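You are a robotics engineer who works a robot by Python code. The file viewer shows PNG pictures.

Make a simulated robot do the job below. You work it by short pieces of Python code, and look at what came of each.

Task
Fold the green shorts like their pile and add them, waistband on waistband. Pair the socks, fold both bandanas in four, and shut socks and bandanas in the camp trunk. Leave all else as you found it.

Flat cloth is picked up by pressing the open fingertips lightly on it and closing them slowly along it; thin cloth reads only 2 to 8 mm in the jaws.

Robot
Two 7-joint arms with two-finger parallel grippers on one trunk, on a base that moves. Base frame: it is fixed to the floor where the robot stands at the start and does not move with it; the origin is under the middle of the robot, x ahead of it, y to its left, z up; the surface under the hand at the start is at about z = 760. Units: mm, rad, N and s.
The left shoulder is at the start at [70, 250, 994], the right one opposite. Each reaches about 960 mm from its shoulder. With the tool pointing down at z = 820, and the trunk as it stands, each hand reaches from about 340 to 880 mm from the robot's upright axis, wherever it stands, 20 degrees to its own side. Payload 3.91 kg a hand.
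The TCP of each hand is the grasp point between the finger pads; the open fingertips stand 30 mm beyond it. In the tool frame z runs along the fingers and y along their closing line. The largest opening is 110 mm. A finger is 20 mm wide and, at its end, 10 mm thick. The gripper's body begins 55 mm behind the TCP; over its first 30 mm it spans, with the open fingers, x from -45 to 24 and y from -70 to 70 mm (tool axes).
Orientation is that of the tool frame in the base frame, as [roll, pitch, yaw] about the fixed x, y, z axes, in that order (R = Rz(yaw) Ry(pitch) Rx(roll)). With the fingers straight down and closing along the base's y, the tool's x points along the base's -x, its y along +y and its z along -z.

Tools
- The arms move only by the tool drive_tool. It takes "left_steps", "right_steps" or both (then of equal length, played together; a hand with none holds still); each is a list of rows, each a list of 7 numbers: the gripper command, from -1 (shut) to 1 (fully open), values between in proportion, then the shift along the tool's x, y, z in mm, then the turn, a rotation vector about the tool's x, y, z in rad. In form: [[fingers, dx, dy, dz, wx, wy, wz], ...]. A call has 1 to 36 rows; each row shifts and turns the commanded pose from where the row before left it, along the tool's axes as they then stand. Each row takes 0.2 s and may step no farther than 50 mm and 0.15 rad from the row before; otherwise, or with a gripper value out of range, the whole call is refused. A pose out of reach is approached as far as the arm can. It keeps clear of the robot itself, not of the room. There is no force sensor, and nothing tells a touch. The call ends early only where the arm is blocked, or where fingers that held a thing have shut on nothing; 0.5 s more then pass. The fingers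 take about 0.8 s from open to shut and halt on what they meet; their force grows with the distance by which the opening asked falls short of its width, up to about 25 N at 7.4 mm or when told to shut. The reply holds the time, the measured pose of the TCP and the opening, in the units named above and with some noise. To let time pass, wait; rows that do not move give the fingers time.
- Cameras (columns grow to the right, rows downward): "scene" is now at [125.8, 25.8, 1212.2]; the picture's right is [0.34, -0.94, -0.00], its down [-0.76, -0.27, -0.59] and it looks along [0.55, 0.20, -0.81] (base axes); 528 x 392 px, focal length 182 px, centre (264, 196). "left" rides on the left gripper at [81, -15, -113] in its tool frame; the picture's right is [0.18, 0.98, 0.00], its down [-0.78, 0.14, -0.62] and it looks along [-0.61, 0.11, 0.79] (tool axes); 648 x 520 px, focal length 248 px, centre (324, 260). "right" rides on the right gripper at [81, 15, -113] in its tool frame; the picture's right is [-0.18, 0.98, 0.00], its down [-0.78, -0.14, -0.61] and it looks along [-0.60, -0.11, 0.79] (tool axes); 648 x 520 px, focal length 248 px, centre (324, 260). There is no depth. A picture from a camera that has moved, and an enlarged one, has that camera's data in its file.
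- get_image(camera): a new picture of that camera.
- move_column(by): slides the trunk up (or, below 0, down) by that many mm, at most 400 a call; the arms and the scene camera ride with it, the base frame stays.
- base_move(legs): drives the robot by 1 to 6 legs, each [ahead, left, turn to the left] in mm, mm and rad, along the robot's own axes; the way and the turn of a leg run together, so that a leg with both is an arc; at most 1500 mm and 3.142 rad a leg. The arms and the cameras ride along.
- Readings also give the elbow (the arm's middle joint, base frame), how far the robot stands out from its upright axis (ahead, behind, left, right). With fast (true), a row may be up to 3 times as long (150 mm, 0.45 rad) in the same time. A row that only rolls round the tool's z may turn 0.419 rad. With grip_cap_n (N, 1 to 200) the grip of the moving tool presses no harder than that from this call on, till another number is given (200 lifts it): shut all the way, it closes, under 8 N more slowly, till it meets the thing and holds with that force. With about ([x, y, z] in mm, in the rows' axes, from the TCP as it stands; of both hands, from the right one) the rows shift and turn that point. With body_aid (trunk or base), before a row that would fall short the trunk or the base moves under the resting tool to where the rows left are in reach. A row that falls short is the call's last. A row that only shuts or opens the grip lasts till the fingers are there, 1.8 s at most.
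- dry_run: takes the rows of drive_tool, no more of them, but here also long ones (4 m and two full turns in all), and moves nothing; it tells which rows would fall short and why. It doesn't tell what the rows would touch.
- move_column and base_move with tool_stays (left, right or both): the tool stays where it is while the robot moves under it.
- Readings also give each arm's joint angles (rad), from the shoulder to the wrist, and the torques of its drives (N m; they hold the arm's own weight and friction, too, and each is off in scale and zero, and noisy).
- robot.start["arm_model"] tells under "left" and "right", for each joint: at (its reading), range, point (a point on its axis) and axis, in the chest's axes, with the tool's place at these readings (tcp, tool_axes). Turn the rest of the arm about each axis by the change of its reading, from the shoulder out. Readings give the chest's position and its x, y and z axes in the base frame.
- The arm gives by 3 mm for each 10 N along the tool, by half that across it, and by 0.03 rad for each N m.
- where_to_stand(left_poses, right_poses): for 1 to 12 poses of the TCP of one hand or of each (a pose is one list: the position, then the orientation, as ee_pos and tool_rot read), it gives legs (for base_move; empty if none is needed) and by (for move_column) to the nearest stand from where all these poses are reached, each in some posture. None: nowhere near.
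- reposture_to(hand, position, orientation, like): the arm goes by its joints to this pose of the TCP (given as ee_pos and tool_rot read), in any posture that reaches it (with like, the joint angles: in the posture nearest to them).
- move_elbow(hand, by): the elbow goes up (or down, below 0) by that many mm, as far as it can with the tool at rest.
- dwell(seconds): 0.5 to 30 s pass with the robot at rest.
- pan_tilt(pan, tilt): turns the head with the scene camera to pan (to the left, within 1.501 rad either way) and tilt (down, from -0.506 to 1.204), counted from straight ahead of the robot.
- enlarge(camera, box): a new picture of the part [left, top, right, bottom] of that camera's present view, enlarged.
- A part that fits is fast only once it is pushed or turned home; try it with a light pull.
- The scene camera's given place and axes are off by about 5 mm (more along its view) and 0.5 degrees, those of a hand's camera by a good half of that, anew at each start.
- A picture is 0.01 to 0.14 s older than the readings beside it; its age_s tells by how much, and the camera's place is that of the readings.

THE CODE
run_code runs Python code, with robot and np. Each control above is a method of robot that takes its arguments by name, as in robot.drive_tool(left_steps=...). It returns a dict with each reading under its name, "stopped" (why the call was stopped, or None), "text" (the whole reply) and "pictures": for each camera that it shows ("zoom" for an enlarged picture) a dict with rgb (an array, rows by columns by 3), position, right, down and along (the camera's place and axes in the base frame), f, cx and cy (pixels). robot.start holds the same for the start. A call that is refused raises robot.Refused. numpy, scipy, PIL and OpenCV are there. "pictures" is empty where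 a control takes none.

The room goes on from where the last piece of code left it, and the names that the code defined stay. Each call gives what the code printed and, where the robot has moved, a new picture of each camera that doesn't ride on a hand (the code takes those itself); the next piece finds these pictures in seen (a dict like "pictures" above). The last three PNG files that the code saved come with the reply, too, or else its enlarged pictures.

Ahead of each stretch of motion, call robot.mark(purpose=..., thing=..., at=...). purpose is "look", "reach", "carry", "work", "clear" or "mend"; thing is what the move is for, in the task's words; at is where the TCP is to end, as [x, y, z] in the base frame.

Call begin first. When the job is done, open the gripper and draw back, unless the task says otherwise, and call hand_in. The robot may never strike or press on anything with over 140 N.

Request:
begin()

```text
The code runs in /workdir/runs/start0.
t: 0.0
left_ee_pos: [607.9, 276.0, 939.6]
left_tool_rot: [-3.14, 0.004, -3.136]
left_gripper_width: 109.9
left_joint angles: [1.868, 0.834, -1.63, 1.656, 1.778, -1.707, 0.834]
left_joint torques: [20.77, -1.48, 8.88, -1.71, 0.28, 0.03, 0.0]
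left_elbow: [340.8, 532.8, 1076.1]
right_ee_pos: [549.8, -178.6, 894.2]
right_tool_rot: [3.136, 0.003, -3.141]
right_gripper_width: 109.9
right_joint angles: [1.709, 0.742, -1.501, 1.874, 1.714, -1.688, 1.143]
right_joint torques: [20.22, -1.69, 9.77, -0.25, -0.02, 0.24, -0.02]
right_elbow: [375.0, -505.8, 1038.0]
trunk travel left (down, up): [-429.0, 511.0]
robot x, y, heading: [0.2, 0.1, -0.002]
stands out: [660.0, 290.0, 610.0, 580.0]
chest position: [4.2, 0.2, 993.3]
chest axes: [[1.0, 0.0, -0.0041], [0.0, 1.0, -0.0002], [0.0041, 0.0002, 1.0]]
head pan, tilt: [0.346, 0.941]
at 0 s; pictures: scene
```

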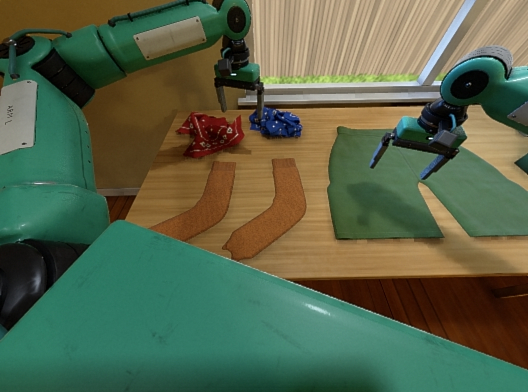

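```python
import json
from PIL import Image
s=robot.start
for k,v in s.items():
    if k not in('pictures',): print(k, v if k!='text' else '')
def save(p,name,scale=1):
    im=Image.fromarray(p['rgb'])
    if scale!=1: im=im.resize((int(im.width*scale),int(im.height*scale)),Image.LANCZOS)
    im.save(name)
for c in ['scene','left','right']:
    r=robot.get_image(camera=c)
    p=r['pictures'][c]
    print({k:v for k,v in p.items() if k!='rgb'})
    save(p,c+'.png',2 if c=='scene' else 1.5)
```

```text
stopped None
text 
t 0.0
left_ee_pos [607.9, 276.0, 939.6]
left_tool_rot [-3.14, 0.004, -3.136]
left_gripper_width 109.9
left_joint angles [1.868, 0.834, -1.63, 1.656, 1.778, -1.707, 0.834]
left_joint torques [20.77, -1.48, 8.88, -1.71, 0.28, 0.03, 0.0]
left_elbow [340.8, 532.8, 1076.1]
right_ee_pos [549.8, -178.6, 894.2]
right_tool_rot [3.136, 0.003, -3.141]
right_gripper_width 109.9
right_joint angles [1.709, 0.742, -1.501, 1.874, 1.714, -1.688, 1.143]
right_joint torques [20.22, -1.69, 9.77, -0.25, -0.02, 0.24, -0.02]
right_elbow [375.0, -505.8, 1038.0]
trunk travel left (down, up) [-429.0, 511.0]
robot x, y, heading [0.2, 0.1, -0.002]
stands out [660.0, 290.0, 610.0, 580.0]
chest position [4.2, 0.2, 993.3]
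chest axes [[1.0, 0.0, -0.0041], [0.0, 1.0, -0.0002], [0.0041, 0.0002, 1.0]]
head pan, tilt [0.346, 0.941]
arm_model {'left': {'at': [1.8675, 0.83444, -1.63014, 1.65562, 1.77884, -1.70693, 0.83444], 'range': [[-1.15192, 2.96706], [-0.40143, 2.56563], [-2.56563, 2.56563], [0.03491, 2.51327], [-2.86234, 2.86234], [-2.00713, 2.00713], [-3.00197, 3.00197]], 'point': [[66.0, 174.2, 0.6], [66.0, 249.8, 0.7], [142.9, 338.7, 24.6], [337.0, 532.7, 83.6], [430.0, 459.8, 105.0], [597.8, 275.9, 141.4], [598.5, 275.8, 86.4]], 'axis': [[0.0, -1.0, -0.0002], [-0.2963, -0.0002, 0.9551], [-0.6415, -0.7408, -0.1992], [0.2538, 0.0401, -0.9664], [-0.667, 0.7309, -0.1449], [-0.7378, -0.6749, -0.008], [-0.0122, 0.0014, 0.9999]], 'slides': [False, False, False, False, False, False, False], 'tcp': [600.1, 275.6, -48.5], 'tool_axes': [[-0.9999, -0.0045, -0.0122], [-0.0045, 1.0, -0.0015], [0.0122, -0.0014, -0.9999]]}, 'right': {'at': [1.70833, 0.74176, -1.50011, 1.87379, 1.71322, -1.68861, 1.14406], 'range': [[-1.15192, 2.96706], [-0.40143, 2.56563], [-2.56563, 2.56563], [0.03491, 2.51327], [-2.86234, 2.86234], [-2.00713, 2.00713], [-3.00197, 3.00197]], 'point': [[66.0, -174.6, 0.6], [66.0, -250.2, 0.5], [153.5, -331.3, 13.0], [371.1, -505.8, 45.4], [437.4, -407.3, 63.4], [540.4, -180.0, 95.2], [541.0, -179.7, 40.2]], 'axis': [[0.0, -1.0, -0.0002], [0.1412, 0.0002, -0.99], [0.7299, -0.6756, 0.1039], [-0.188, -0.0523, 0.9808], [0.4095, 0.9035, 0.1266], [0.9104, -0.4137, 0.0077], [0.0108, 0.0052, -0.9999]], 'slides': [False, False, False, False, False, False, False], 'tcp': [542.5, -179.0, -94.7], 'tool_axes': [[-0.9999, -0.0003, -0.0108], [-0.0004, 1.0, 0.0052], [0.0108, 0.0052, -0.9999]]}}
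{'position': array([ 125.8,   25.8, 1212.2]), 'right': array([ 0.3394, -0.9406, -0.0011]), 'down': array([-0.7625, -0.2744, -0.586 ]), 'along': array([ 0.5508,  0.1998, -0.8103]), 'f': 181.5, 'cx': 264.0, 'cy': 196.0, 'age_s': 0.038}
{'position': array([ 527.3,  261. , 1052.4]), 'right': array([-0.1833,  0.9831, -0.0016]), 'down': array([0.7735, 0.1452, 0.617 ]), 'along': array([ 0.6067,  0.1119, -0.787 ]), 'f': 248.5, 'cx': 324.0, 'cy': 260.0, 'age_s': 0.028}
{'position': array([ 468.4, -165.3, 1007.8]), 'right': array([0.1773, 0.9841, 0.0054]), 'down': array([ 0.7751, -0.143 ,  0.6155]), 'along': array([ 0.6065, -0.105 , -0.7881]), 'f': 248.5, 'cx': 324.0, 'cy': 260.0, 'age_s': 0.04}
at 0 s; pictures: scene.png, left.png, right.png
```

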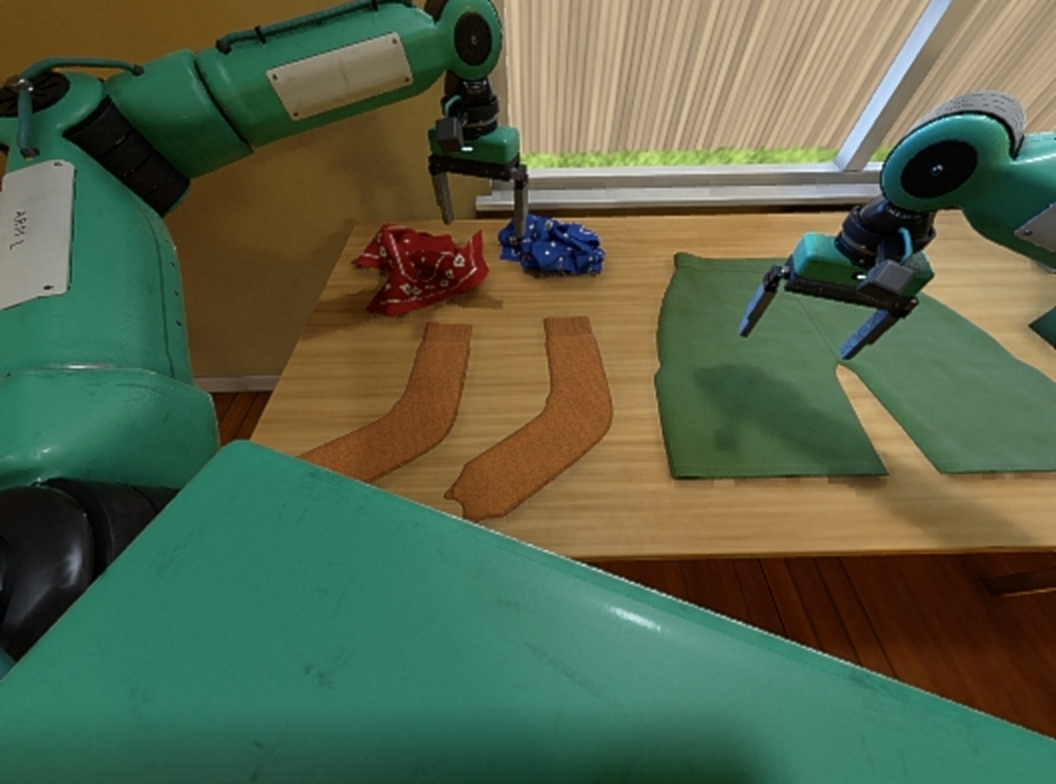

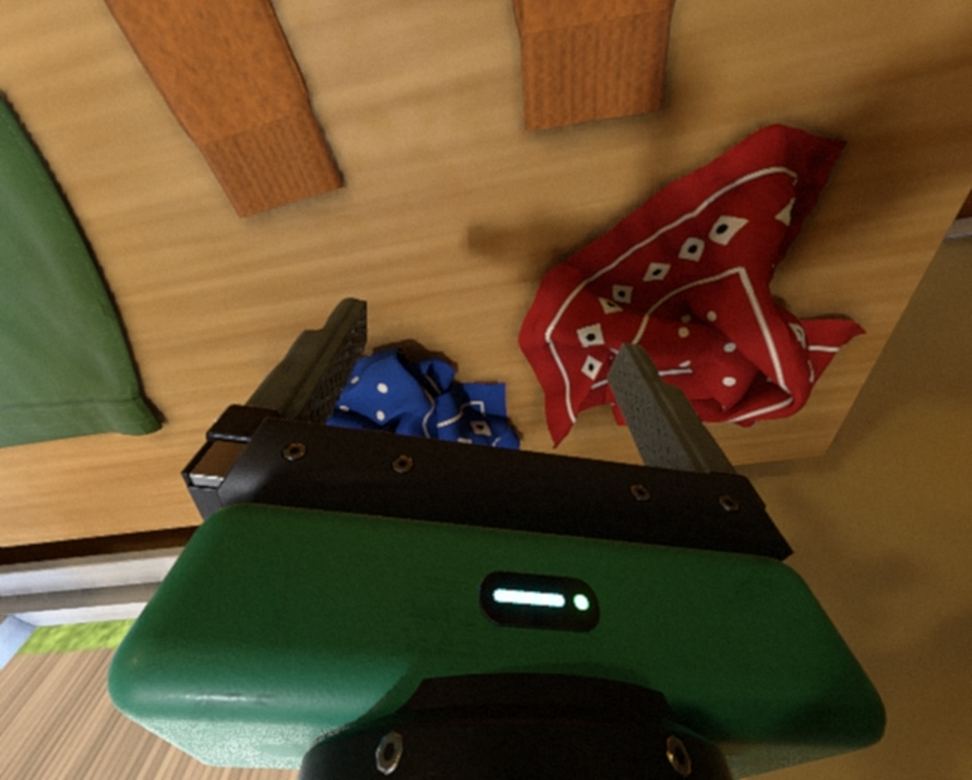

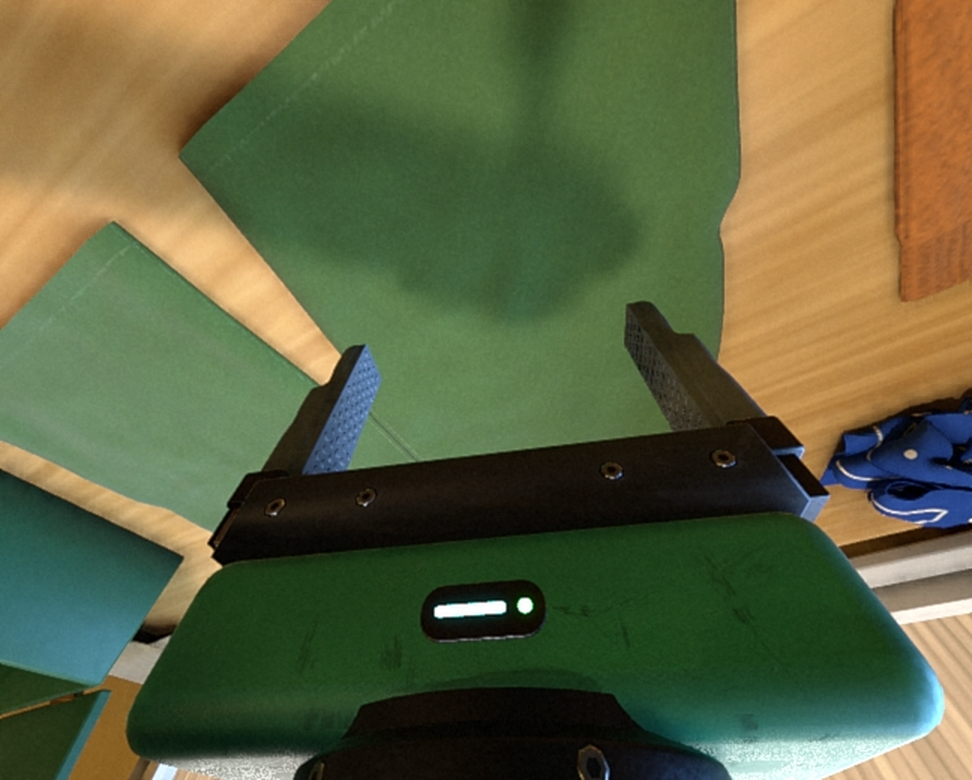

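```python
P0=robot.get_image(camera='scene')['pictures']['scene']
robot.mark(purpose='look',thing='camp trunk and pile',at=[550,-179,894])
r=robot.pan_tilt(pan=-0.65,tilt=0.75)
print(r['text'])
p=robot.get_image(camera='scene')['pictures']['scene'];P1=p
save(p,'scene.png',2.5)
```

```text
t: 1.7
left_ee_pos: [608.0, 275.9, 939.6]
left_tool_rot: [-3.14, 0.004, -3.136]
left_gripper_width: 109.9
left_joint angles: [1.868, 0.834, -1.63, 1.655, 1.78, -1.707, 0.834]
left_joint torques: [21.12, -1.61, 9.22, -1.72, 0.28, -0.01, 0.06]
left_elbow: [342.0, 533.0, 1075.8]
right_ee_pos: [549.8, -178.7, 894.4]
right_tool_rot: [3.136, 0.002, -3.141]
right_gripper_width: 109.9
right_joint angles: [1.709, 0.742, -1.501, 1.873, 1.714, -1.689, 1.143]
right_joint torques: [20.16, -1.71, 10.18, -0.25, -0.07, 0.24, -0.02]
right_elbow: [375.0, -505.0, 1038.0]
trunk travel left (down, up): [-429.0, 511.0]
robot x, y, heading: [0.2, 0.1, -0.002]
stands out: [660.0, 290.0, 610.0, 580.0]
chest position: [4.1, 0.1, 993.3]
chest axes: [[1.0, 0.0, -0.0041], [0.0, 1.0, -0.0002], [0.0041, 0.0002, 1.0]]
head pan, tilt: [-0.649, 0.75]
at 2 s; pictures: scene, scene.png
```

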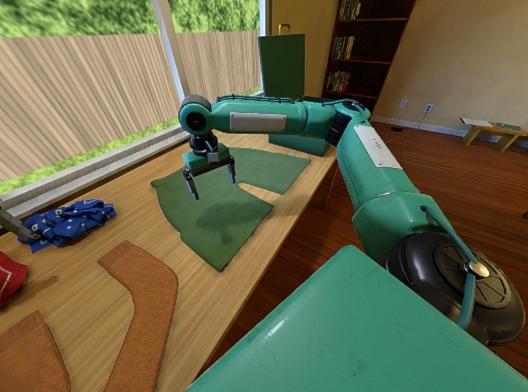

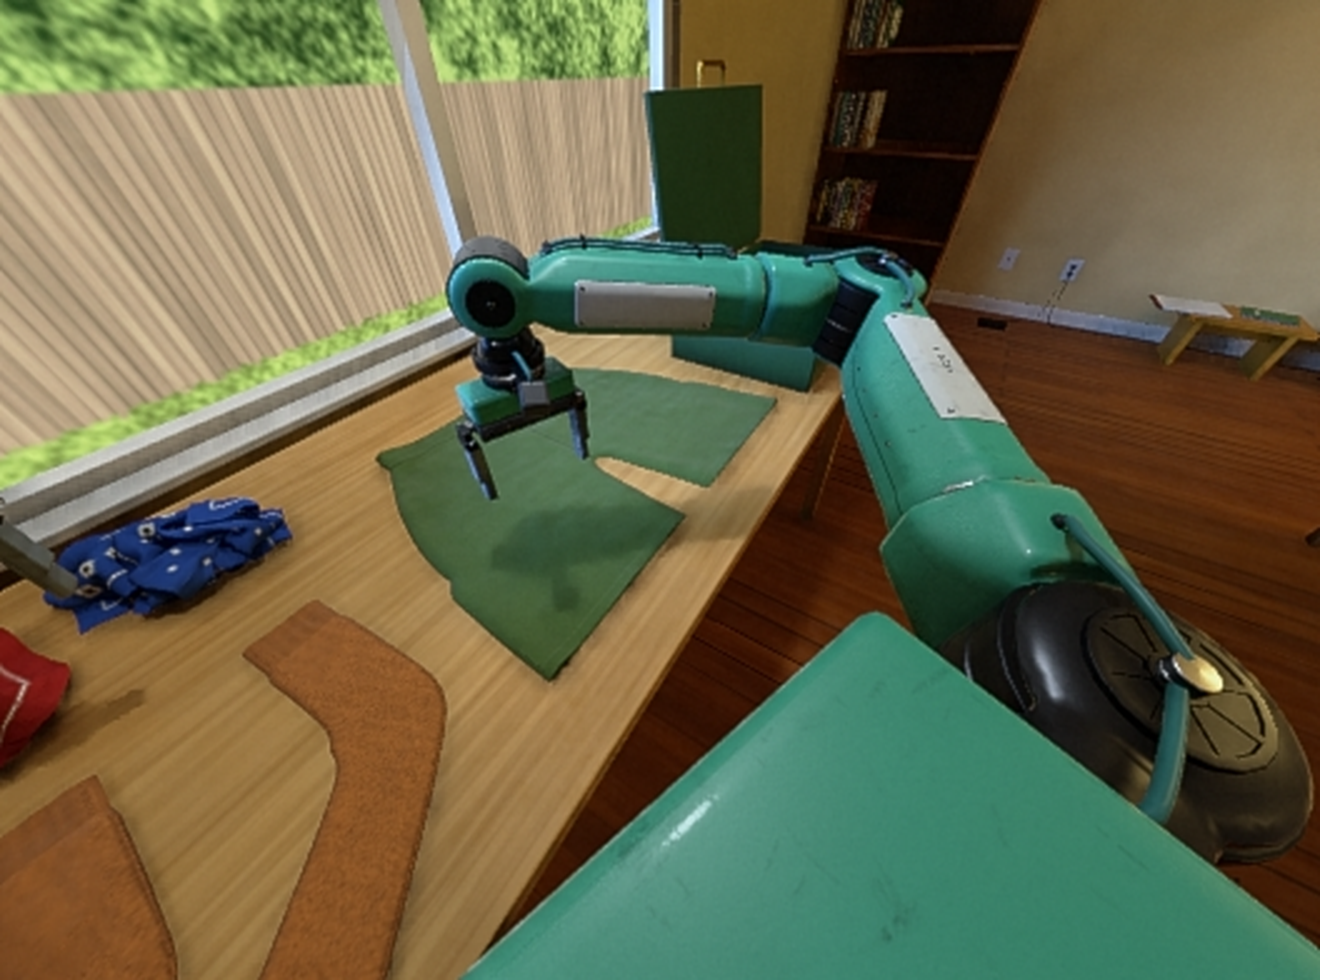

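```python
r=robot.enlarge(camera='scene',box=[440,95,528,160]); save(r['pictures']['zoom'],'z1.png',1.5); print({k:v for k,v in r['pictures']['zoom'].items() if k!='rgb'}, r['pictures']['zoom']['rgb'].shape)
r=robot.enlarge(camera='scene',box=[220,15,400,175]); save(r['pictures']['zoom'],'z2.png',1.5)
```

```text
{'position': array([ 123. ,  -51.5, 1227.6]), 'right': array([-0.6052, -0.7961,  0.0026]), 'down': array([-0.5456,  0.4123, -0.7296]), 'along': array([ 0.5798, -0.443 , -0.6839]), 'f': 1088.8, 'cx': -1056.0, 'cy': 607.0, 'age_s': 0.033} (392, 528, 3)
at 2 s; pictures: z1.png, z2.png
```

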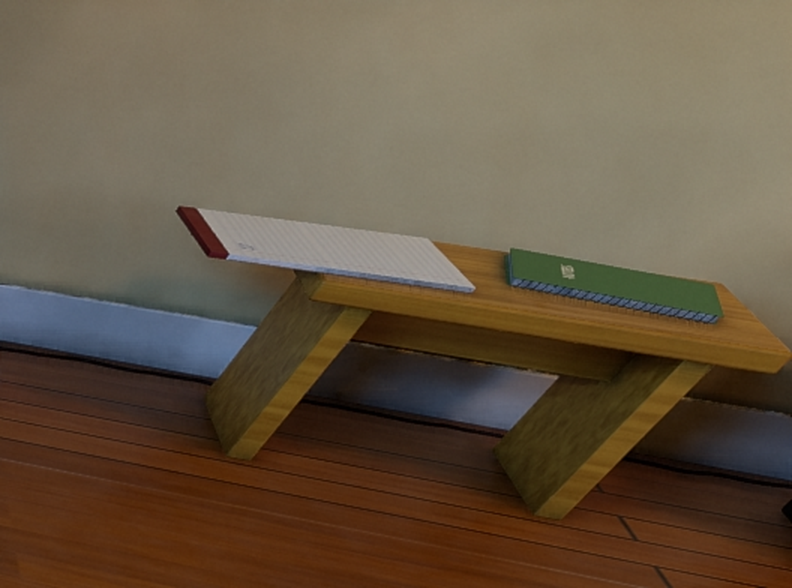

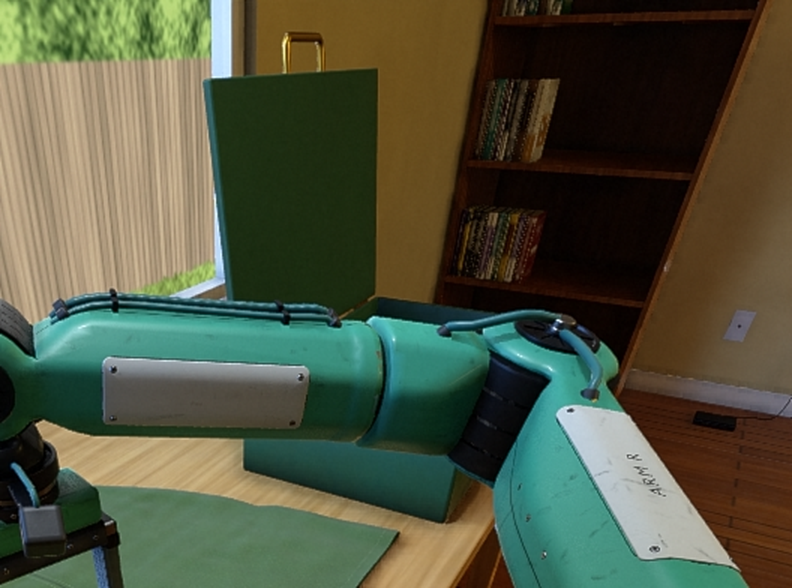

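```python
robot.mark(purpose='look',thing='pile of shorts',at=[550,-179,894])
r=robot.pan_tilt(pan=1.3,tilt=0.45)
p=robot.get_image(camera='scene')['pictures']['scene'];P2=p
save(p,'scene.png',2.5)
```

```text
at 4 s; pictures: scene, scene.png
```

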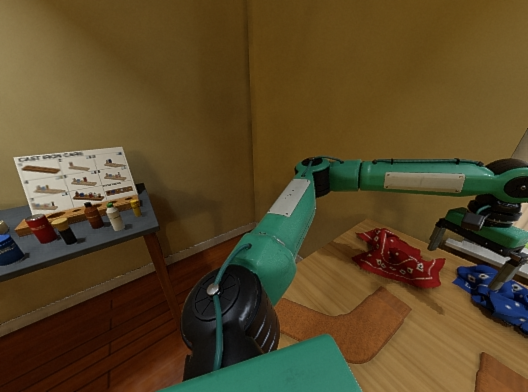

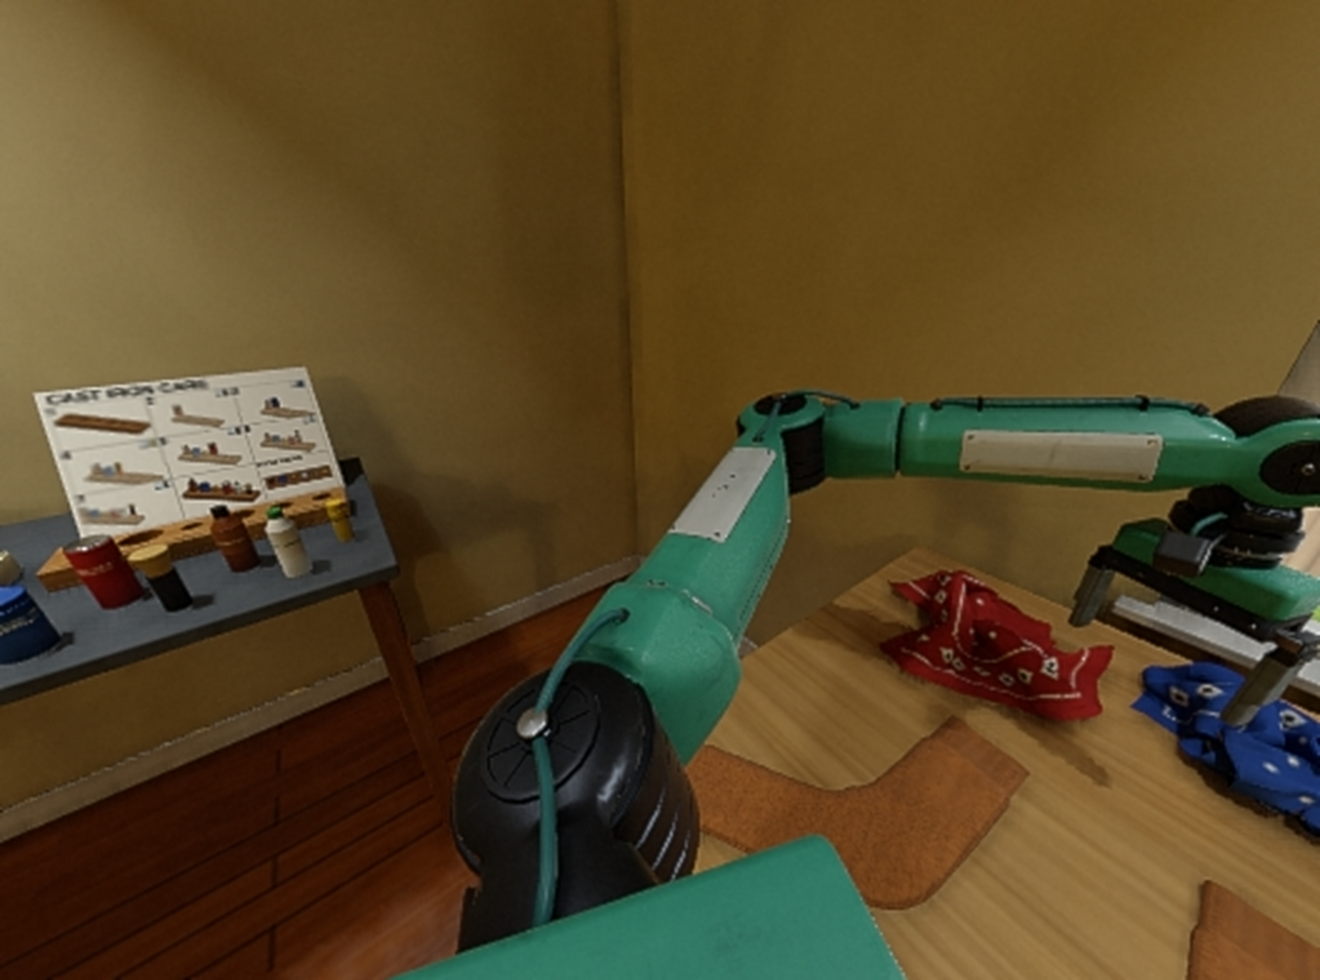

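```python
robot.mark(purpose='look',thing='pile of shorts',at=[550,-179,1244])
r=robot.move_column(by=350)
r=robot.pan_tilt(pan=-0.9,tilt=0.8)
print(r['text'])
p=robot.get_image(camera='scene')['pictures']['scene'];P3=p
save(p,'scene.png',2.5)
p=robot.get_image(camera='right')['pictures']['right'];P3r=p
save(p,'right.png',1.5)
p=robot.get_image(camera='left')['pictures']['left'];P3l=p
save(p,'left.png',1.5)
```

```text
t: 10.9
left_ee_pos: [608.5, 275.8, 1289.4]
left_tool_rot: [-3.14, 0.004, -3.136]
left_gripper_width: 109.9
left_joint angles: [1.869, 0.836, -1.634, 1.658, 1.78, -1.705, 0.836]
left_joint torques: [20.74, -1.9, 8.94, -1.82, 0.31, -0.01, 0.08]
left_elbow: [340.9, 532.8, 1425.9]
right_ee_pos: [550.1, -178.9, 1243.5]
right_tool_rot: [3.138, 0.002, -3.141]
right_gripper_width: 109.9
right_joint angles: [1.707, 0.744, -1.501, 1.878, 1.714, -1.688, 1.145]
right_joint torques: [19.66, -1.76, 9.71, 0.15, 0.07, 0.33, -0.03]
right_elbow: [374.9, -505.9, 1388.2]
trunk travel left (down, up): [-779.0, 161.0]
robot x, y, heading: [0.2, 0.1, -0.002]
stands out: [660.0, 290.0, 610.0, 580.0]
chest position: [5.5, 0.5, 1344.3]
chest axes: [[1.0, 0.0, -0.0041], [0.0, 1.0, -0.0002], [0.0041, 0.0002, 1.0]]
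head pan, tilt: [-0.901, 0.801]
at 11 s; pictures: scene, scene.png, right.png, left.png
```

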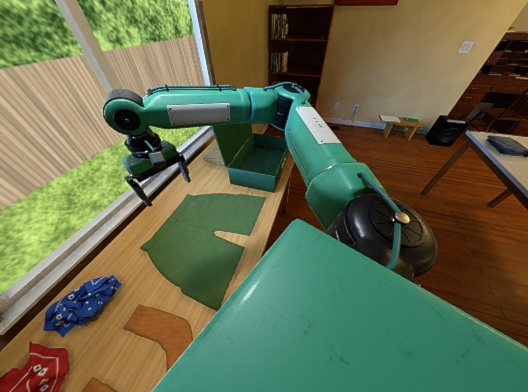

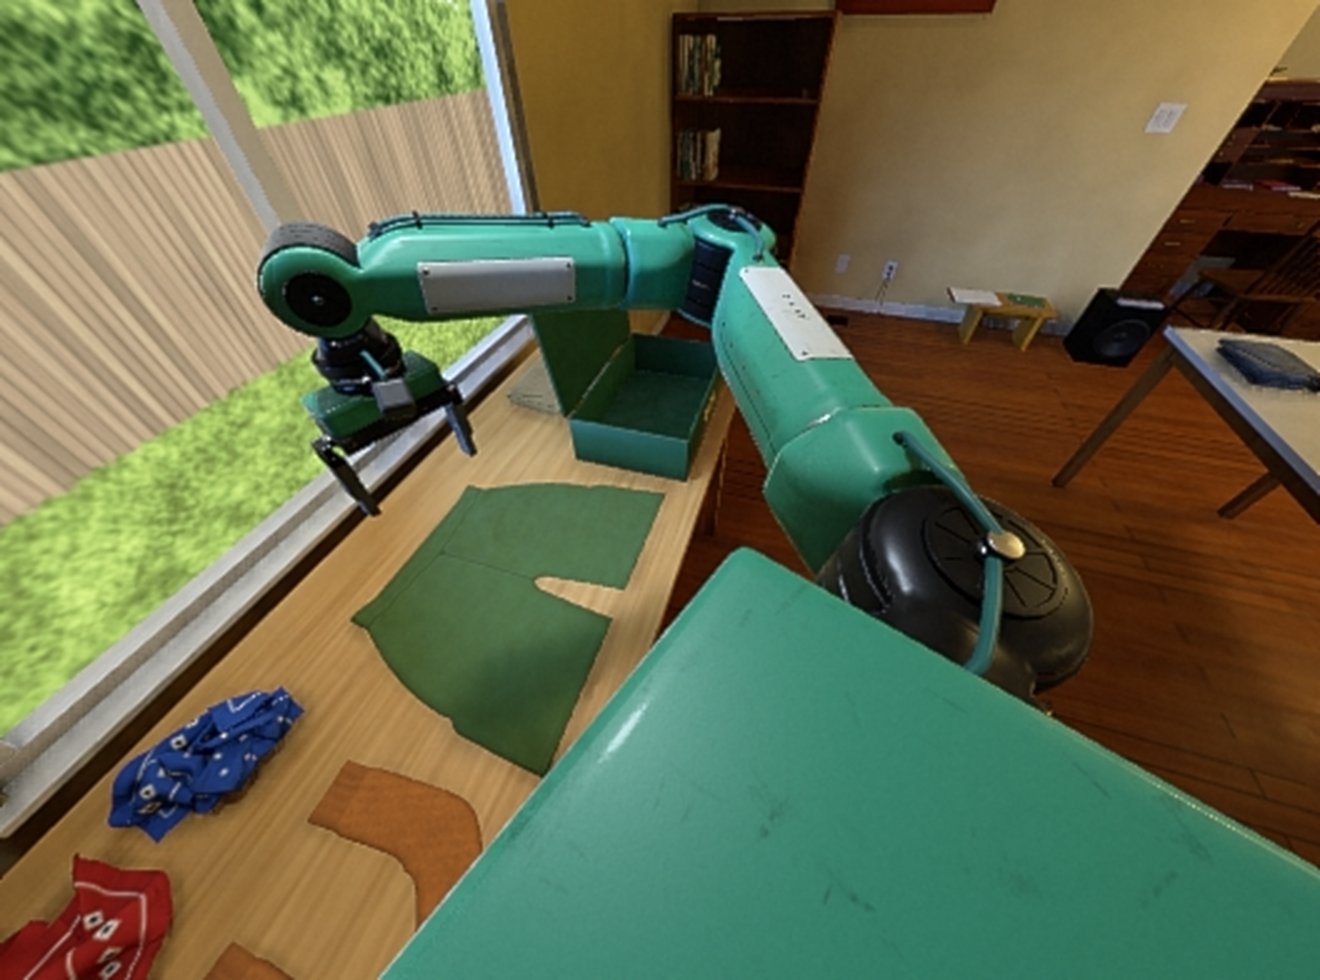

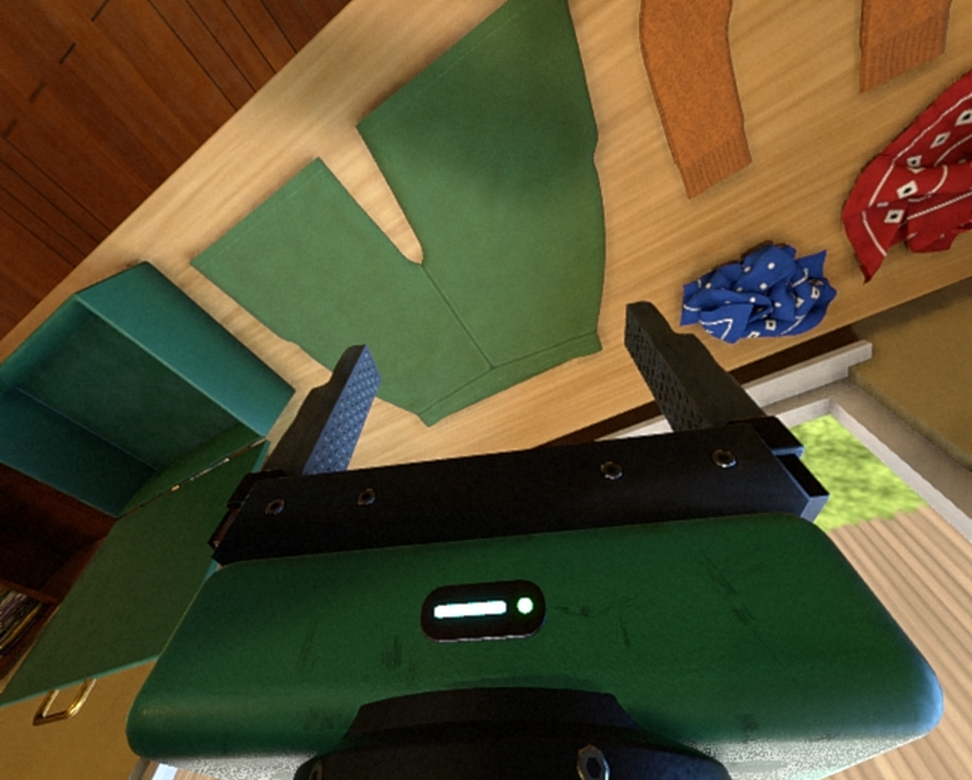

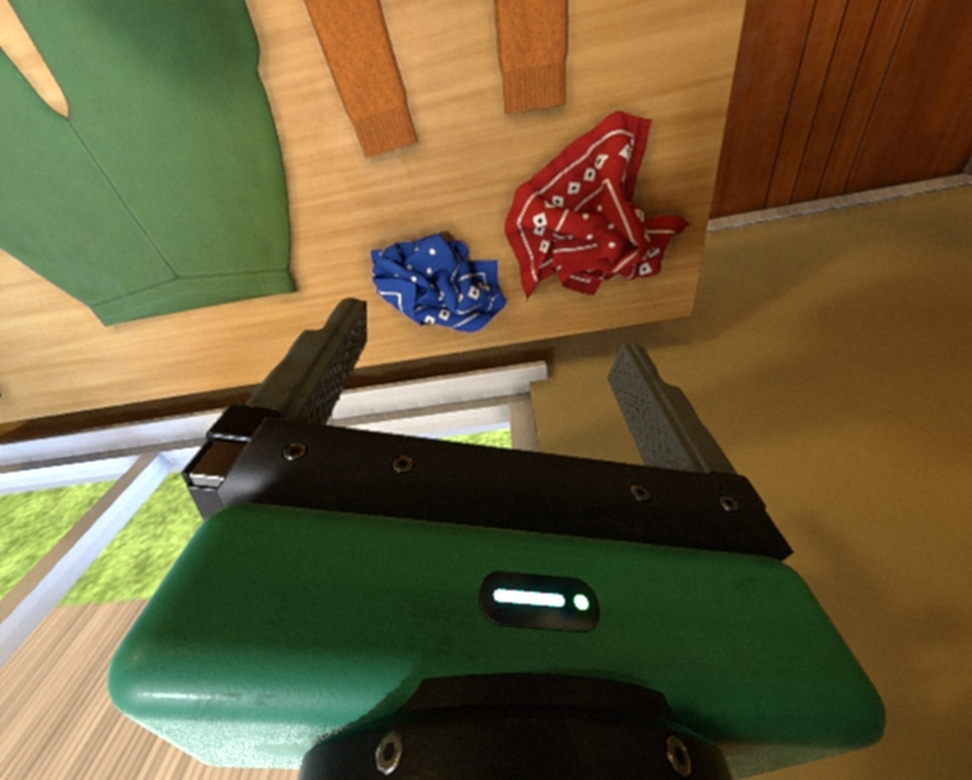

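```python
r=robot.enlarge(camera='scene',box=[440,110,528,176]); save(r['pictures']['zoom'],'z1.png',1.5)
r=robot.enlarge(camera='scene',box=[190,115,310,205]); save(r['pictures']['zoom'],'z2.png',1.5)
def ray(p,u,v):
    d=p['along']+p['right']*(u-p['cx'])/p['f']+p['down']*(v-p['cy'])/p['f']
    return d/np.linalg.norm(d)
def hit(p,u,v,z=760):
    d=ray(p,u,v); t=(z-p['position'][2])/d[2]
    return p['position']+t*d
def proj(p,X):
    d=np.array(X,float)-p['position']
    w=d@p['along']
    return np.array([p['cx']+p['f']*(d@p['right'])/w,p['cy']+p['f']*(d@p['down'])/w])
np.set_printoptions(precision=1,suppress=True)
for n,(u,v) in dict(pile=(1260,360),tabcorner=(1168,328),leg=(1060,487),trunkc=(686,480),trunkc2=(578,459),thing=(520,400)).items():
    print(n,hit(P3,u/2.5,v/2.5),hit(P3,u/2.5,v/2.5,0))
```

```text
pile [ -646.5 -2474.8   760. ] [-1351.  -4724.8     0. ]
tabcorner [ -392.9 -2573.5   760. ] [ -860.6 -4915.7     0. ]
leg [ -187.6 -1319.    760. ] [ -463.7 -2490.      0. ]
trunkc [ 564.  -751.4  760. ] [  989.7 -1392.4     0. ]
trunkc2 [ 836.1 -636.   760. ] [ 1516.  -1169.2     0. ]
thing [1169.8 -715.3  760. ] [ 2161.2 -1322.7     0. ]
at 11 s; pictures: z1.png, z2.png
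```

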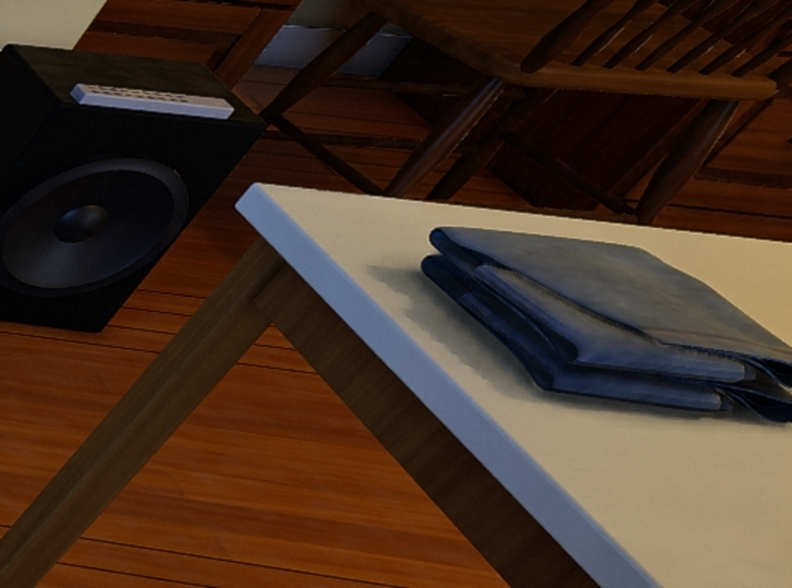

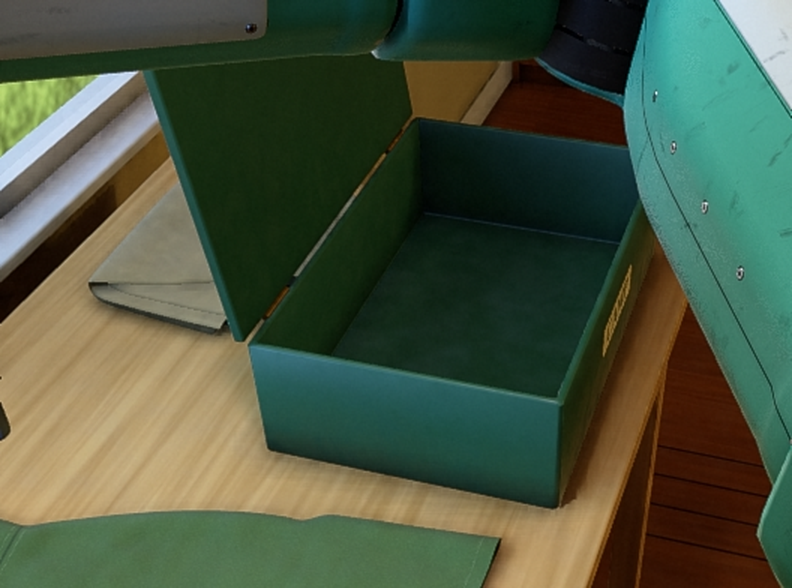

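```python
import cv2
def ortho(p,x0,x1,y0,y1,z=760,s=1.0,grid=100,name=None):
    # image: up = +x, left = +y
    xs=np.arange(x1,x0,-1/s); ys=np.arange(y1,y0,-1/s)
    X,Y=np.meshgrid(xs,ys,indexing='ij')
    d=np.stack([X,Y,np.full_like(X,z)],-1)-p['position']
    w=d@p['along']; w=np.where(w>1,w,np.nan)
    u=p['cx']+p['f']*(d@p['right'])/w; v=p['cy']+p['f']*(d@p['down'])/w
    u=np.nan_to_num(u-0.5,nan=-10).astype(np.float32); v=np.nan_to_num(v-0.5,nan=-10).astype(np.float32)
    im=cv2.remap(np.ascontiguousarray(p['rgb']),u,v,cv2.INTER_CUBIC)
    if grid:
        ov=im.copy()
        for x in np.arange(np.ceil(x0/grid)*grid,x1,grid):
            r=int(round((x1-x)*s)); cv2.line(ov,(0,r),(im.shape[1],r),(255,255,255),1)
        for y in np.arange(np.ceil(y0/grid)*grid,y1,grid):
            c=int(round((y1-y)*s)); cv2.line(ov,(c,0),(c,im.shape[0]),(255,255,255),1)
        im=cv2.addWeighted(ov,0.3,im,0.7,0)
        for x in np.arange(np.ceil(x0/grid)*grid,x1,grid):
            r=int(round((x1-x)*s)); cv2.putText(im,str(int(x)),(2,r-2),0,0.4,(255,255,0),1)
        for y in np.arange(np.ceil(y0/grid)*grid,y1,grid):
            c=int(round((y1-y)*s)); cv2.putText(im,str(int(y)),(c+2,12),0,0.4,(0,255,255),1)
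    if name: Image.fromarray(im).save(name)
    return im
ortho(P3,100,1400,-1400,800,s=0.6,name='o1.png')
ortho(P0,100,1400,-1400,800,s=0.6,name='o2.png')
ortho(P3r,100,1400,-1400,800,s=0.6,name='o3.png');
```

```text
at 11 s; pictures: o1.png, o2.png, o3.png
```

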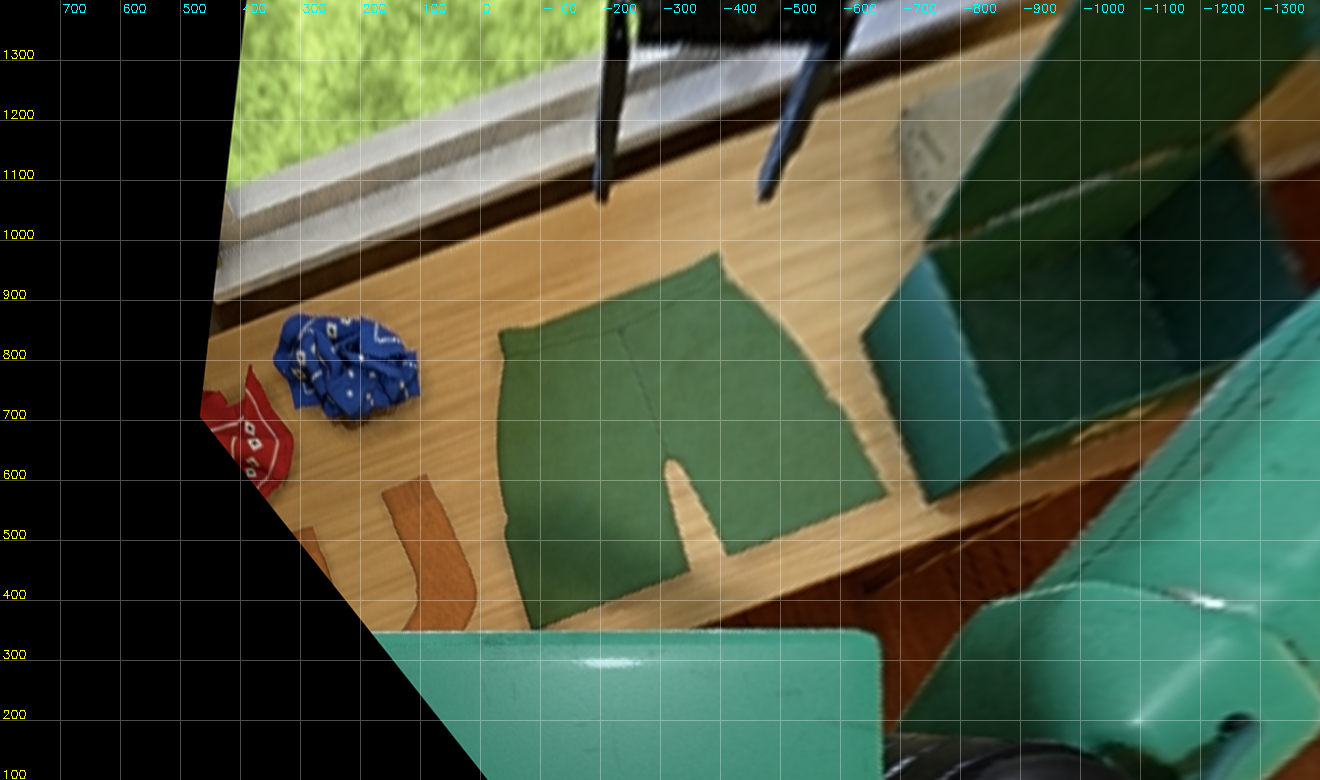

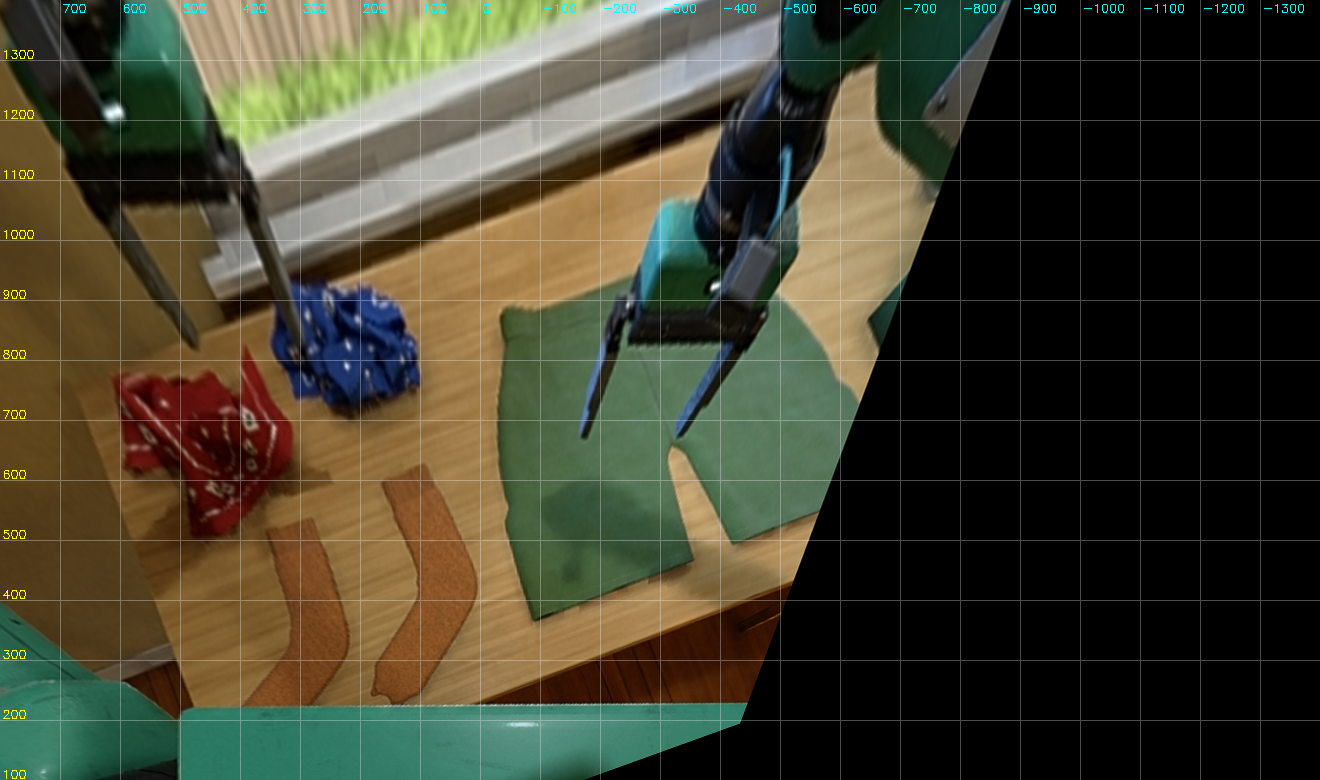

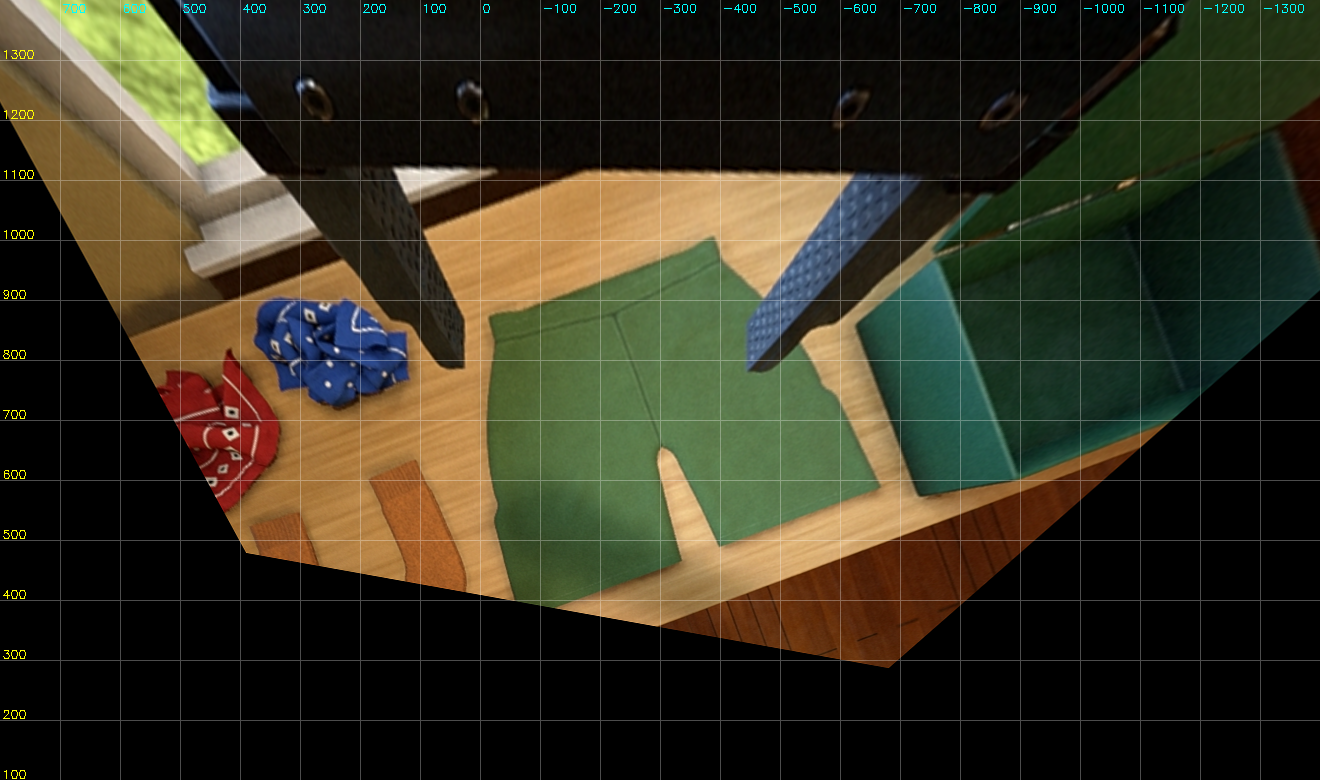

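```python
robot.mark(purpose='look',thing='pile of shorts',at=[550,-179,1244])
r=robot.pan_tilt(pan=-1.5,tilt=0.45)
p=robot.get_image(camera='scene')['pictures']['scene'];P4=p
save(p,'scene.png',2.5)
c=proj(p,[-650,-2475,780]);print(c)
r=robot.enlarge(camera='scene',box=[int(c[0]-44),int(c[1]-33),int(c[0]+44),int(c[1]+33)]); save(r['pictures']['zoom'],'z1.png',2); Z4=r['pictures']['zoom']
```

```text
[329.  176.4]
at 12 s; pictures: scene, scene.png, z1.png
```

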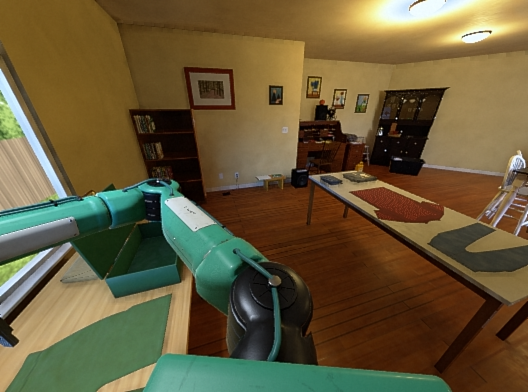

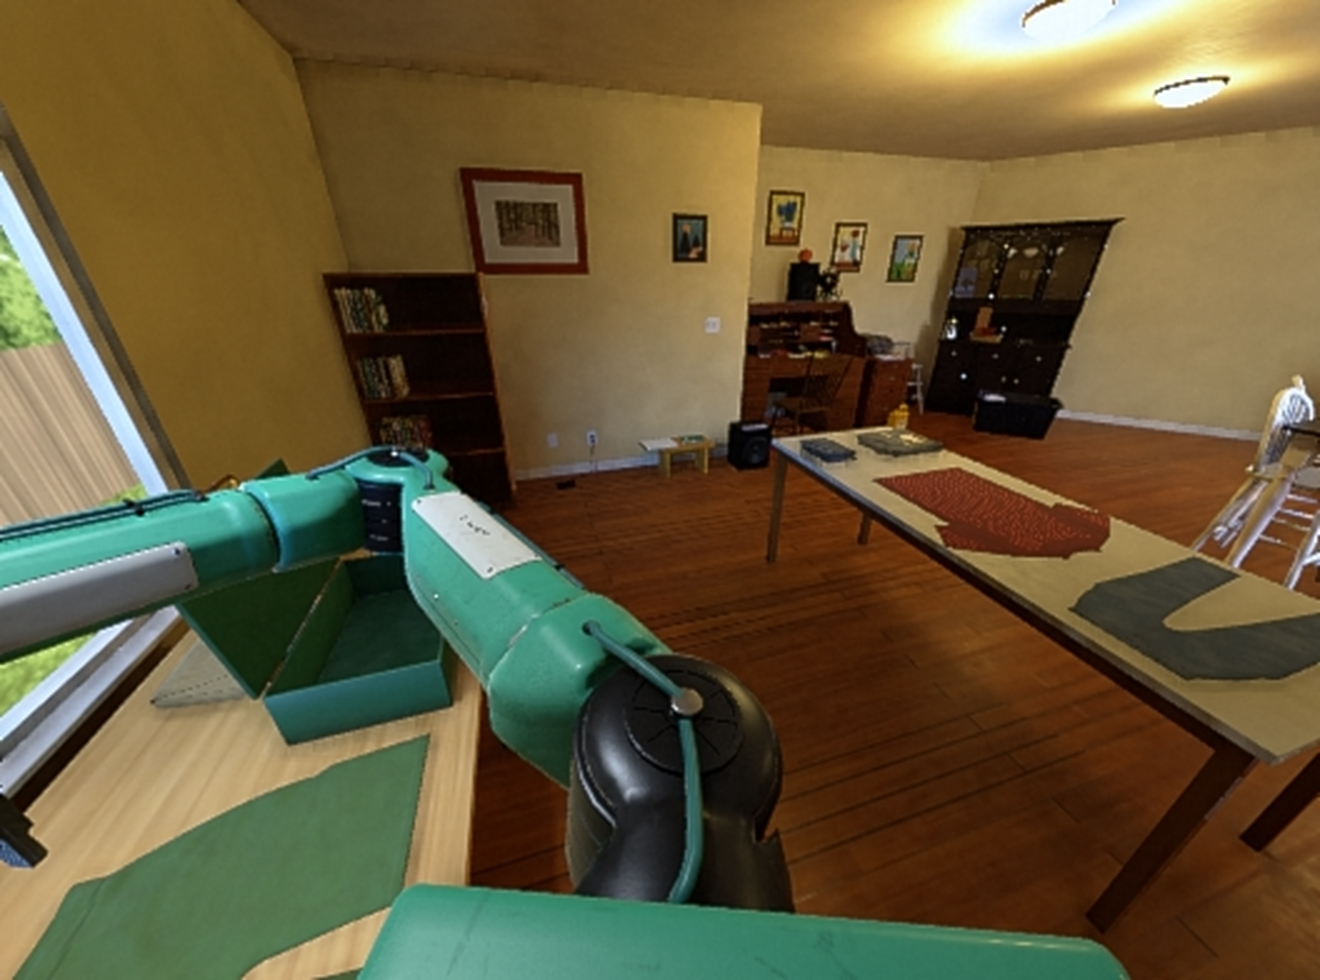

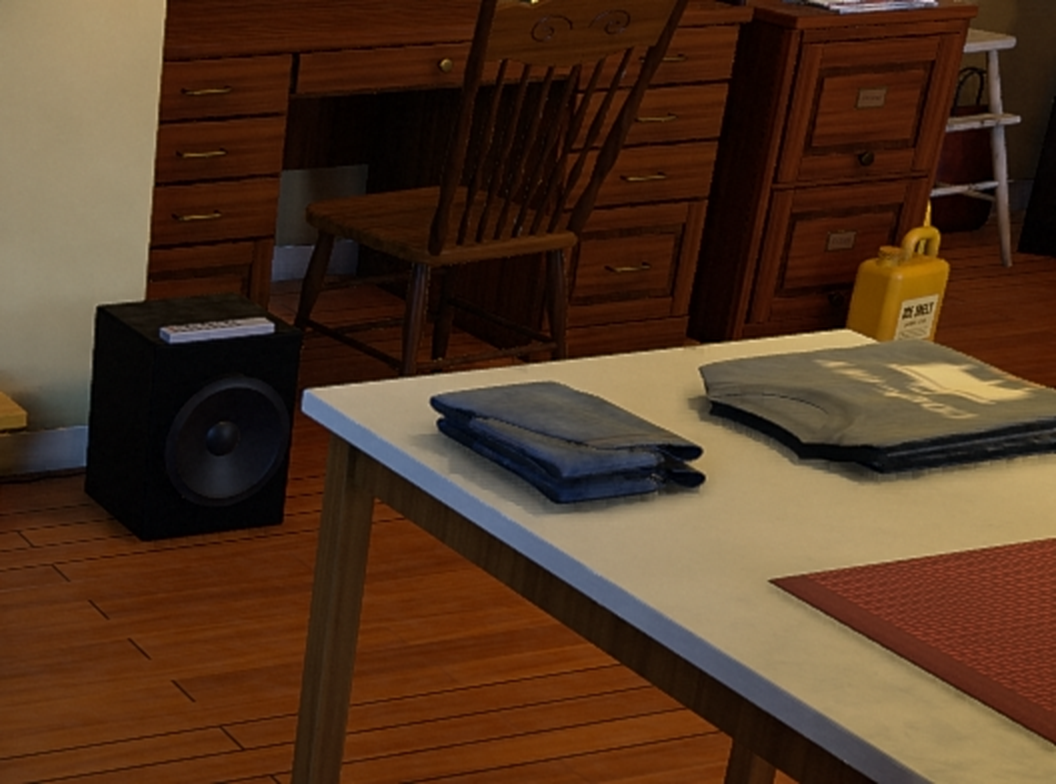

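```python
r=robot.enlarge(camera='scene',box=[40,230,128,296]); save(r['pictures']['zoom'],'z1.png',2)
r=robot.enlarge(camera='scene',box=[352,170,528,302]); save(r['pictures']['zoom'],'z2.png',2)
ortho(Z4,-1400,-300,-2900,-2000,z=790,s=1,name='o1.png');
```

```text
at 12 s; pictures: z1.png, z2.png, o1.png
```

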